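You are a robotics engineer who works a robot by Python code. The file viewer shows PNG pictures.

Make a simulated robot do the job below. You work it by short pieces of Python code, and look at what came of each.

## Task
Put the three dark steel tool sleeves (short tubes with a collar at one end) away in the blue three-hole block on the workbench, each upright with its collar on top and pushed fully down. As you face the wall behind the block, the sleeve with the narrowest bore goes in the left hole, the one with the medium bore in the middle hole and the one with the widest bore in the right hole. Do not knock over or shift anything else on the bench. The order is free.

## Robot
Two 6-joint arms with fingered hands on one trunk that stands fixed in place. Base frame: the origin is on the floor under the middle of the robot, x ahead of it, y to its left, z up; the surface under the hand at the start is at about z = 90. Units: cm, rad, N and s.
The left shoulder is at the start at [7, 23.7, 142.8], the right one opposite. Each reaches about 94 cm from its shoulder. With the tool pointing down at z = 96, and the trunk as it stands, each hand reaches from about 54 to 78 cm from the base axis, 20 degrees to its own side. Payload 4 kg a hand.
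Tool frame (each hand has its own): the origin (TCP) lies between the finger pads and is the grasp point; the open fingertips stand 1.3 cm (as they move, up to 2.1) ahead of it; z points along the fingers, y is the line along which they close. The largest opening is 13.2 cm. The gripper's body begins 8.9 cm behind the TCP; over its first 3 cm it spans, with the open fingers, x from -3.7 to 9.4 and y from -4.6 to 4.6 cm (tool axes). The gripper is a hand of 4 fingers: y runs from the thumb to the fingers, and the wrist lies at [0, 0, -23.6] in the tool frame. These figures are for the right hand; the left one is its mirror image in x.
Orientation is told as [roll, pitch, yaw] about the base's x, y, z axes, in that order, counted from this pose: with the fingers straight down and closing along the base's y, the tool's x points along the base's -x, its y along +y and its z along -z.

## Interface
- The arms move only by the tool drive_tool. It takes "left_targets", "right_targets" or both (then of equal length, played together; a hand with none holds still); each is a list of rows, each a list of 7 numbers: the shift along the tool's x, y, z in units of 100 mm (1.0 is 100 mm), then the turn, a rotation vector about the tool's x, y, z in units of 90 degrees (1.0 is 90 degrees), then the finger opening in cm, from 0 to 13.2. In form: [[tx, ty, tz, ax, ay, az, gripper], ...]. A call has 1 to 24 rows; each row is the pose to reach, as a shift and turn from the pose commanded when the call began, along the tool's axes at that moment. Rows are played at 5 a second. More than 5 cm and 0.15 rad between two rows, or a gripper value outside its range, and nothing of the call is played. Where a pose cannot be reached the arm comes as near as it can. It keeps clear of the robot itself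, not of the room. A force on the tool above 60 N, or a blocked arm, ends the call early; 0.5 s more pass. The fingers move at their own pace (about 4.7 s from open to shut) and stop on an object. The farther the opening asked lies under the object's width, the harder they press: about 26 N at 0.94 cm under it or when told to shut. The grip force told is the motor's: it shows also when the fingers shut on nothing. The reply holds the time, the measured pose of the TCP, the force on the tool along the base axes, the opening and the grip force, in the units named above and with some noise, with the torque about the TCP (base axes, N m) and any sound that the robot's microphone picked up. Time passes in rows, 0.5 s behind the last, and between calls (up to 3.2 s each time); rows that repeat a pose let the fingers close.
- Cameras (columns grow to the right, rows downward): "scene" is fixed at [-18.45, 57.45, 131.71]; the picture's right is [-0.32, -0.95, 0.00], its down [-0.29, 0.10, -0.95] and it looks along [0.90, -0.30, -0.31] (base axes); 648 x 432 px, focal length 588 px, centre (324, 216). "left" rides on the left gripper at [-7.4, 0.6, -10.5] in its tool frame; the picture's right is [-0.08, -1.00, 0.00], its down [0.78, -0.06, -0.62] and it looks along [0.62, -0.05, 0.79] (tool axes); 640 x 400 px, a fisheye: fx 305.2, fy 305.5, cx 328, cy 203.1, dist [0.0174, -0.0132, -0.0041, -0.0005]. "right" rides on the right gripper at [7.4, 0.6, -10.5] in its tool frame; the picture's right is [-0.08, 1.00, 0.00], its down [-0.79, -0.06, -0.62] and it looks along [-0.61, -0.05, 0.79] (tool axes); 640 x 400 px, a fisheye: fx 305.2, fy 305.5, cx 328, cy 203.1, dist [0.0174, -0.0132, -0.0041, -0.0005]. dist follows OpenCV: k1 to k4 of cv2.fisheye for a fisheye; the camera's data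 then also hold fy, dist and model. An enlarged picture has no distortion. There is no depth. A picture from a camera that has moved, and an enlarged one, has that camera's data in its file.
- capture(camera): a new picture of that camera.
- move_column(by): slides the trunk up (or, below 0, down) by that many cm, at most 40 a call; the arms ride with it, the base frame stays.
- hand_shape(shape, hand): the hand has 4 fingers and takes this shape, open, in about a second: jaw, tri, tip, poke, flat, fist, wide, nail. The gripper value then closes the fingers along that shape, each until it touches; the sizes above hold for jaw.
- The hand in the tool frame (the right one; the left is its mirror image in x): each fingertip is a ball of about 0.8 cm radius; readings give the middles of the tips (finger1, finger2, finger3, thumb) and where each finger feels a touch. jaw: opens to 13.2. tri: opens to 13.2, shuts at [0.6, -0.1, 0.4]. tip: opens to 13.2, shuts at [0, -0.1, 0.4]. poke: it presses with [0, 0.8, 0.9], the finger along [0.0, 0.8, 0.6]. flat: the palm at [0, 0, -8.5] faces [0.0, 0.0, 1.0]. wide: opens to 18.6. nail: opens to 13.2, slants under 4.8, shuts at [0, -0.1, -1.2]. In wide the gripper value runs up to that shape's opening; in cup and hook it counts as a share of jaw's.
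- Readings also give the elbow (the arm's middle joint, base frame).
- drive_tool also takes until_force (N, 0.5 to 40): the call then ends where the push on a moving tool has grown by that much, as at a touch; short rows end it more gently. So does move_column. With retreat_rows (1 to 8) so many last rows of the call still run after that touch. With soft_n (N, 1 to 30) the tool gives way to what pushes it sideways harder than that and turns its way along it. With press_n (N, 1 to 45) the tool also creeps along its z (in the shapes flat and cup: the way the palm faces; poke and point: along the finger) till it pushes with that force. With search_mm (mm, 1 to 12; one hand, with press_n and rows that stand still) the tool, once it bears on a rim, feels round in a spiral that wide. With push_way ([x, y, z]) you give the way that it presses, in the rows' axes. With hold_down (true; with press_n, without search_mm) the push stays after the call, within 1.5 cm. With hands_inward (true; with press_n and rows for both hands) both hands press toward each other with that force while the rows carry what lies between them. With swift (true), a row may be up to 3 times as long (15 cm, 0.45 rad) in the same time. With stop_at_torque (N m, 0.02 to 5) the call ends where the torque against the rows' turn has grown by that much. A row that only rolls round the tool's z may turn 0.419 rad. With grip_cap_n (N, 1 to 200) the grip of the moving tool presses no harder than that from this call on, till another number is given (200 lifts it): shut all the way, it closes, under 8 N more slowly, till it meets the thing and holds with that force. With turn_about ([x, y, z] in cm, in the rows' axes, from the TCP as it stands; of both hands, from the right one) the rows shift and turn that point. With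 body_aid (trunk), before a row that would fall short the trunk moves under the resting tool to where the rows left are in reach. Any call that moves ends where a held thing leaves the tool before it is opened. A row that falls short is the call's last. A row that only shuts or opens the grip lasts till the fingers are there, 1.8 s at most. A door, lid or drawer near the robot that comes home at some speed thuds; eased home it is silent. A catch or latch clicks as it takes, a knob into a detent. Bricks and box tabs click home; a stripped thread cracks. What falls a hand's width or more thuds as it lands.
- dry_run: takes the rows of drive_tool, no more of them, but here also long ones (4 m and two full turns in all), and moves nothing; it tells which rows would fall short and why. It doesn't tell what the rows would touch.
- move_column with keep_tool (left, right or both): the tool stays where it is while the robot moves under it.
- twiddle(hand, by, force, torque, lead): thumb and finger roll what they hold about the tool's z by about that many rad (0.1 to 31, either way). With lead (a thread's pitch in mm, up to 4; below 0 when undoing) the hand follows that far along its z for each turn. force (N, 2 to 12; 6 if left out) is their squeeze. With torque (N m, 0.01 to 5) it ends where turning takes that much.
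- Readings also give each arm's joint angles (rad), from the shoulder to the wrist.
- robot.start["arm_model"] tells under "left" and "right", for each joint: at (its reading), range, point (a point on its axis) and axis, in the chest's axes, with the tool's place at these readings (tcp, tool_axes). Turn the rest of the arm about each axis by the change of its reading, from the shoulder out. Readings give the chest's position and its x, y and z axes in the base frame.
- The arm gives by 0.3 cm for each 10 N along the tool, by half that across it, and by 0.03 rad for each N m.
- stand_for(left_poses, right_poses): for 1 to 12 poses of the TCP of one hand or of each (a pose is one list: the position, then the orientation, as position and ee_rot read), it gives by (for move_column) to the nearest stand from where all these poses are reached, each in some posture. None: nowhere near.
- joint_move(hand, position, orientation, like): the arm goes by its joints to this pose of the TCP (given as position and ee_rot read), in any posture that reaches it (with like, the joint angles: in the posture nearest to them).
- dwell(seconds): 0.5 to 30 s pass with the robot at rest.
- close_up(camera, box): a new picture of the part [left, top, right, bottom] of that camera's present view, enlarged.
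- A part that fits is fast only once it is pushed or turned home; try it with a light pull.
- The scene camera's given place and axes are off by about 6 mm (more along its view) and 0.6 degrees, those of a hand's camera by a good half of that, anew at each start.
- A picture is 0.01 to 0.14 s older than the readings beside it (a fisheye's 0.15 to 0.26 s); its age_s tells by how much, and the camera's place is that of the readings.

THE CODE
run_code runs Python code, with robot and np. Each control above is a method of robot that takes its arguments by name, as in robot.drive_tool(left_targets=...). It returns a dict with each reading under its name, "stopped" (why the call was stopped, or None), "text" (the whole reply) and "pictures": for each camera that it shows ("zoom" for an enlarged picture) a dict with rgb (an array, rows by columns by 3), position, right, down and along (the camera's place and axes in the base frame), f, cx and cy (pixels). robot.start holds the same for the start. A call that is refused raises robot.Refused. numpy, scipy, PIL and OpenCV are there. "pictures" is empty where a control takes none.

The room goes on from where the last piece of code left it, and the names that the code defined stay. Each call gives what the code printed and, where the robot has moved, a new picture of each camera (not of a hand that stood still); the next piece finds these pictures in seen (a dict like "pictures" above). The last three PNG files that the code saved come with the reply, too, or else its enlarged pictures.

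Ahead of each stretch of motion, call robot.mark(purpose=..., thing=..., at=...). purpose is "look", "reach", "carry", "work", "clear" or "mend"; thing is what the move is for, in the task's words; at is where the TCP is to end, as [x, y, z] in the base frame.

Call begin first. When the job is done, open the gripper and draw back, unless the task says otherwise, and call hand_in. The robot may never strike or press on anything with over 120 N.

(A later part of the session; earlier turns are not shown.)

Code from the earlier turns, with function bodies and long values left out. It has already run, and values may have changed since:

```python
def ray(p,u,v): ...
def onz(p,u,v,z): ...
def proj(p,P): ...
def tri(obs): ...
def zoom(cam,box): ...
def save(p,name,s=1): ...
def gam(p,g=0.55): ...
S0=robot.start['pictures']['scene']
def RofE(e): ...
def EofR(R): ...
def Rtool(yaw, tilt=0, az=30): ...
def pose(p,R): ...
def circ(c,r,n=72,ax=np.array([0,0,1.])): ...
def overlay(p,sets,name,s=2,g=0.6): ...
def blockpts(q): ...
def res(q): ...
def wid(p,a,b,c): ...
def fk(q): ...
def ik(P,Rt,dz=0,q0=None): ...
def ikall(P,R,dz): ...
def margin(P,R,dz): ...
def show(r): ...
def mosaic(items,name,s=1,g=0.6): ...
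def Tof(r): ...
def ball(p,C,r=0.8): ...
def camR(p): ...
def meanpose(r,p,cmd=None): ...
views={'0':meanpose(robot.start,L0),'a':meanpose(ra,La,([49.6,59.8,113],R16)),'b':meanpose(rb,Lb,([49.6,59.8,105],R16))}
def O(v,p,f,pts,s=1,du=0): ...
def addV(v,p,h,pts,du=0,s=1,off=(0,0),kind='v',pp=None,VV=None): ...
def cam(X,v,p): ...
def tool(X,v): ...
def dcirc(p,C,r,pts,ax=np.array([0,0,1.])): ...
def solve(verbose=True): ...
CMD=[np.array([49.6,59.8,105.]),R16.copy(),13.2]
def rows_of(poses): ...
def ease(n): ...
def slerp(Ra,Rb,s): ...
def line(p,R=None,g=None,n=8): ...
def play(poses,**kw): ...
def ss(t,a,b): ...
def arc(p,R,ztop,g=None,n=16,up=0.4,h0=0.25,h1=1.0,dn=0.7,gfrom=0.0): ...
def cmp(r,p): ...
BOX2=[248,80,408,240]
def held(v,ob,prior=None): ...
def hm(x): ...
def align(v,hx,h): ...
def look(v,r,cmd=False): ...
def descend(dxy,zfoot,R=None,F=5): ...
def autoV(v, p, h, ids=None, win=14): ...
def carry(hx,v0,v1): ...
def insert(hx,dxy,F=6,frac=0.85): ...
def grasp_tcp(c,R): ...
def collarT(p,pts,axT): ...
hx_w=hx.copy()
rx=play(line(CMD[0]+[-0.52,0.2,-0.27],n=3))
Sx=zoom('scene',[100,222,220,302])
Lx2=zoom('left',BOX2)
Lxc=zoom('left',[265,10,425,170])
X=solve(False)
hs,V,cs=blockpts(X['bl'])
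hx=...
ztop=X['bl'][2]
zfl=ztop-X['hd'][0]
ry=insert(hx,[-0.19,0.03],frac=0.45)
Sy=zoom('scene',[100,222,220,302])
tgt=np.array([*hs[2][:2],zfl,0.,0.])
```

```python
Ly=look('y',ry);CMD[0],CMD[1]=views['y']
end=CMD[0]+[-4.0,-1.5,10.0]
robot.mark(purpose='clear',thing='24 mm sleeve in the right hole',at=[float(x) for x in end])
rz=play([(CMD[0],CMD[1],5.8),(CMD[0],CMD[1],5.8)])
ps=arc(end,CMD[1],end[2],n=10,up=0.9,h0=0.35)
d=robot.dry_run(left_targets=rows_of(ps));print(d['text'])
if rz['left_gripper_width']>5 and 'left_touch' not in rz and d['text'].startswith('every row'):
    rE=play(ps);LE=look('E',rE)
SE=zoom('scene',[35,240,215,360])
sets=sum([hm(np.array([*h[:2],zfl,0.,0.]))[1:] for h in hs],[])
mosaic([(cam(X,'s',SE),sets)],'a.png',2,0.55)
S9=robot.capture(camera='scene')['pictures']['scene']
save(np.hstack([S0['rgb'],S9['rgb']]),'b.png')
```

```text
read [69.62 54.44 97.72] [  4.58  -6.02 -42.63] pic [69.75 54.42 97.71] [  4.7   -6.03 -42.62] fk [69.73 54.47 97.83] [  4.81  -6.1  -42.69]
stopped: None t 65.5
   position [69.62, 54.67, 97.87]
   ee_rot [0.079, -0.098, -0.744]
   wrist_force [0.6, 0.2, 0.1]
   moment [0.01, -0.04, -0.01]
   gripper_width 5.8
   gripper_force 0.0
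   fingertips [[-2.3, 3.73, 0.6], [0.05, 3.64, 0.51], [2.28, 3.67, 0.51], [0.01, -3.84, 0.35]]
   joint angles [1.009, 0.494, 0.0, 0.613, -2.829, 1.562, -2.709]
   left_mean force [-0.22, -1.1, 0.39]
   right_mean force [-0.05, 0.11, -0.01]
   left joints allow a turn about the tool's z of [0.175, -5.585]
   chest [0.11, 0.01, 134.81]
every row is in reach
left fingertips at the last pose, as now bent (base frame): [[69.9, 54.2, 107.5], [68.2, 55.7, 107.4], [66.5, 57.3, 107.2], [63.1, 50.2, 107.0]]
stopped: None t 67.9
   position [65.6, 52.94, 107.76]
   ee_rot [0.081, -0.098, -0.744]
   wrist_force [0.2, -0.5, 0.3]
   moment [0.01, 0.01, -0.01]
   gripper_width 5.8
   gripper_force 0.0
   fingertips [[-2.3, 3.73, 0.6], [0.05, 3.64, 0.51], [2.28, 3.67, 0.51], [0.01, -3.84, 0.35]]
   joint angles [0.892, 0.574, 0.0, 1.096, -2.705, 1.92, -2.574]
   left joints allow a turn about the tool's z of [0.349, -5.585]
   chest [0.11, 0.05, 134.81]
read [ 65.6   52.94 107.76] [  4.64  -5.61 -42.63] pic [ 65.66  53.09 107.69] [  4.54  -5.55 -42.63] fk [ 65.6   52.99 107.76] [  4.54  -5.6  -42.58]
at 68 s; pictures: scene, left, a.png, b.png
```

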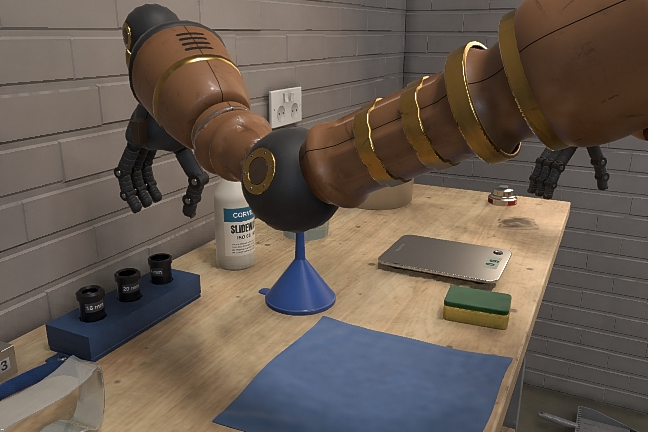

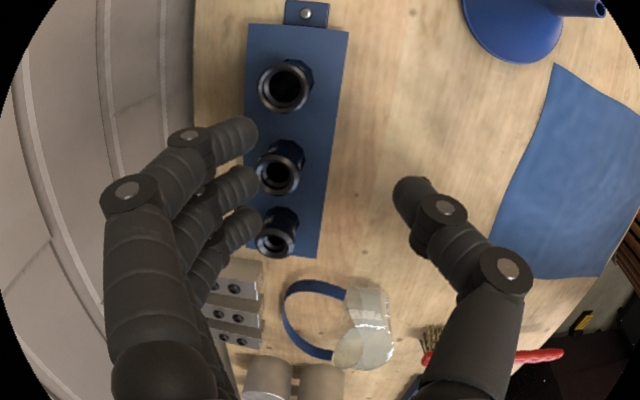

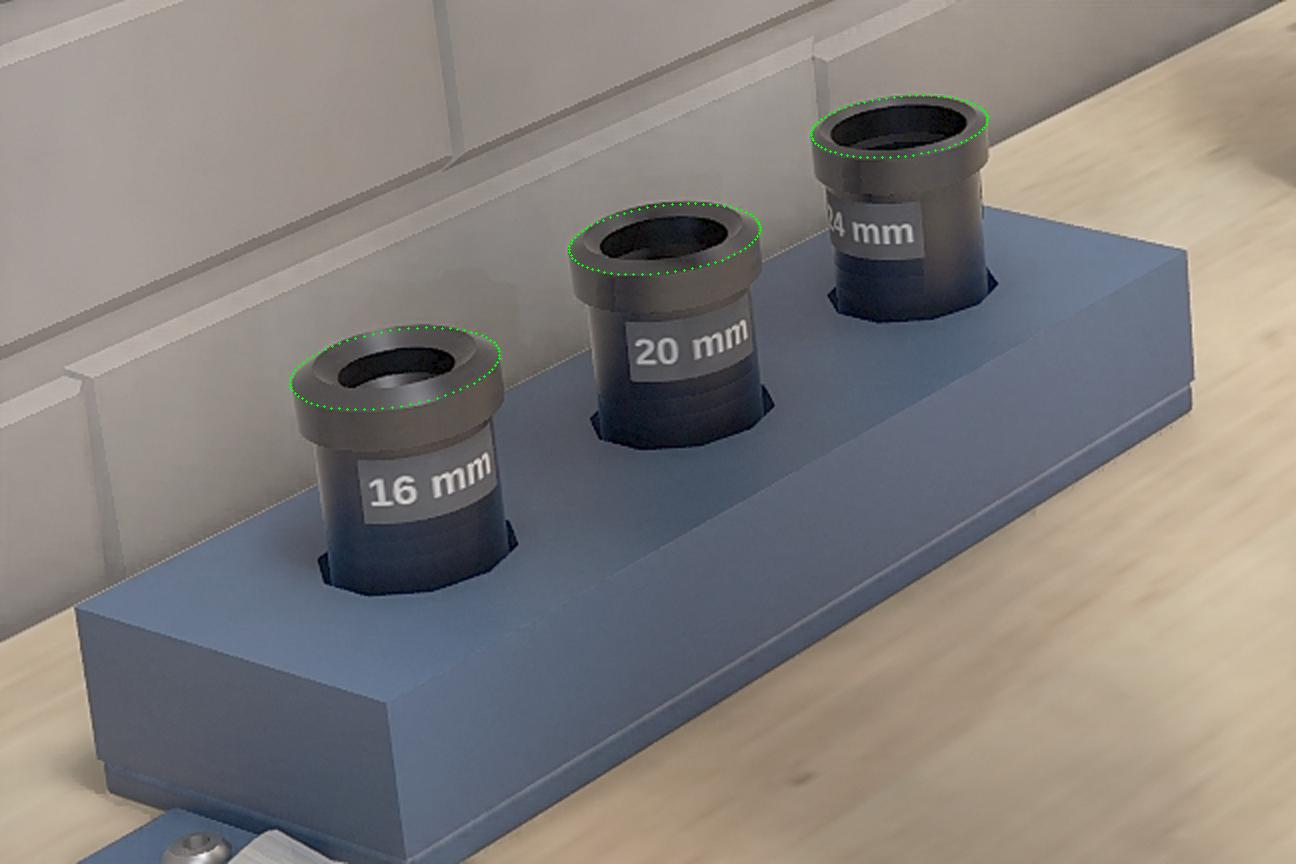

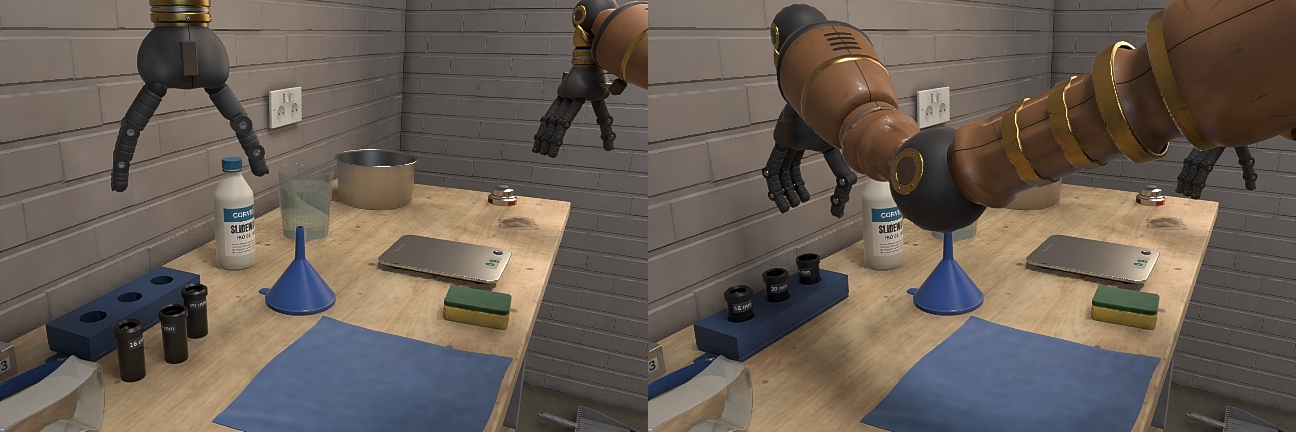

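Request:
hand_in()

```text
Handed in.
```

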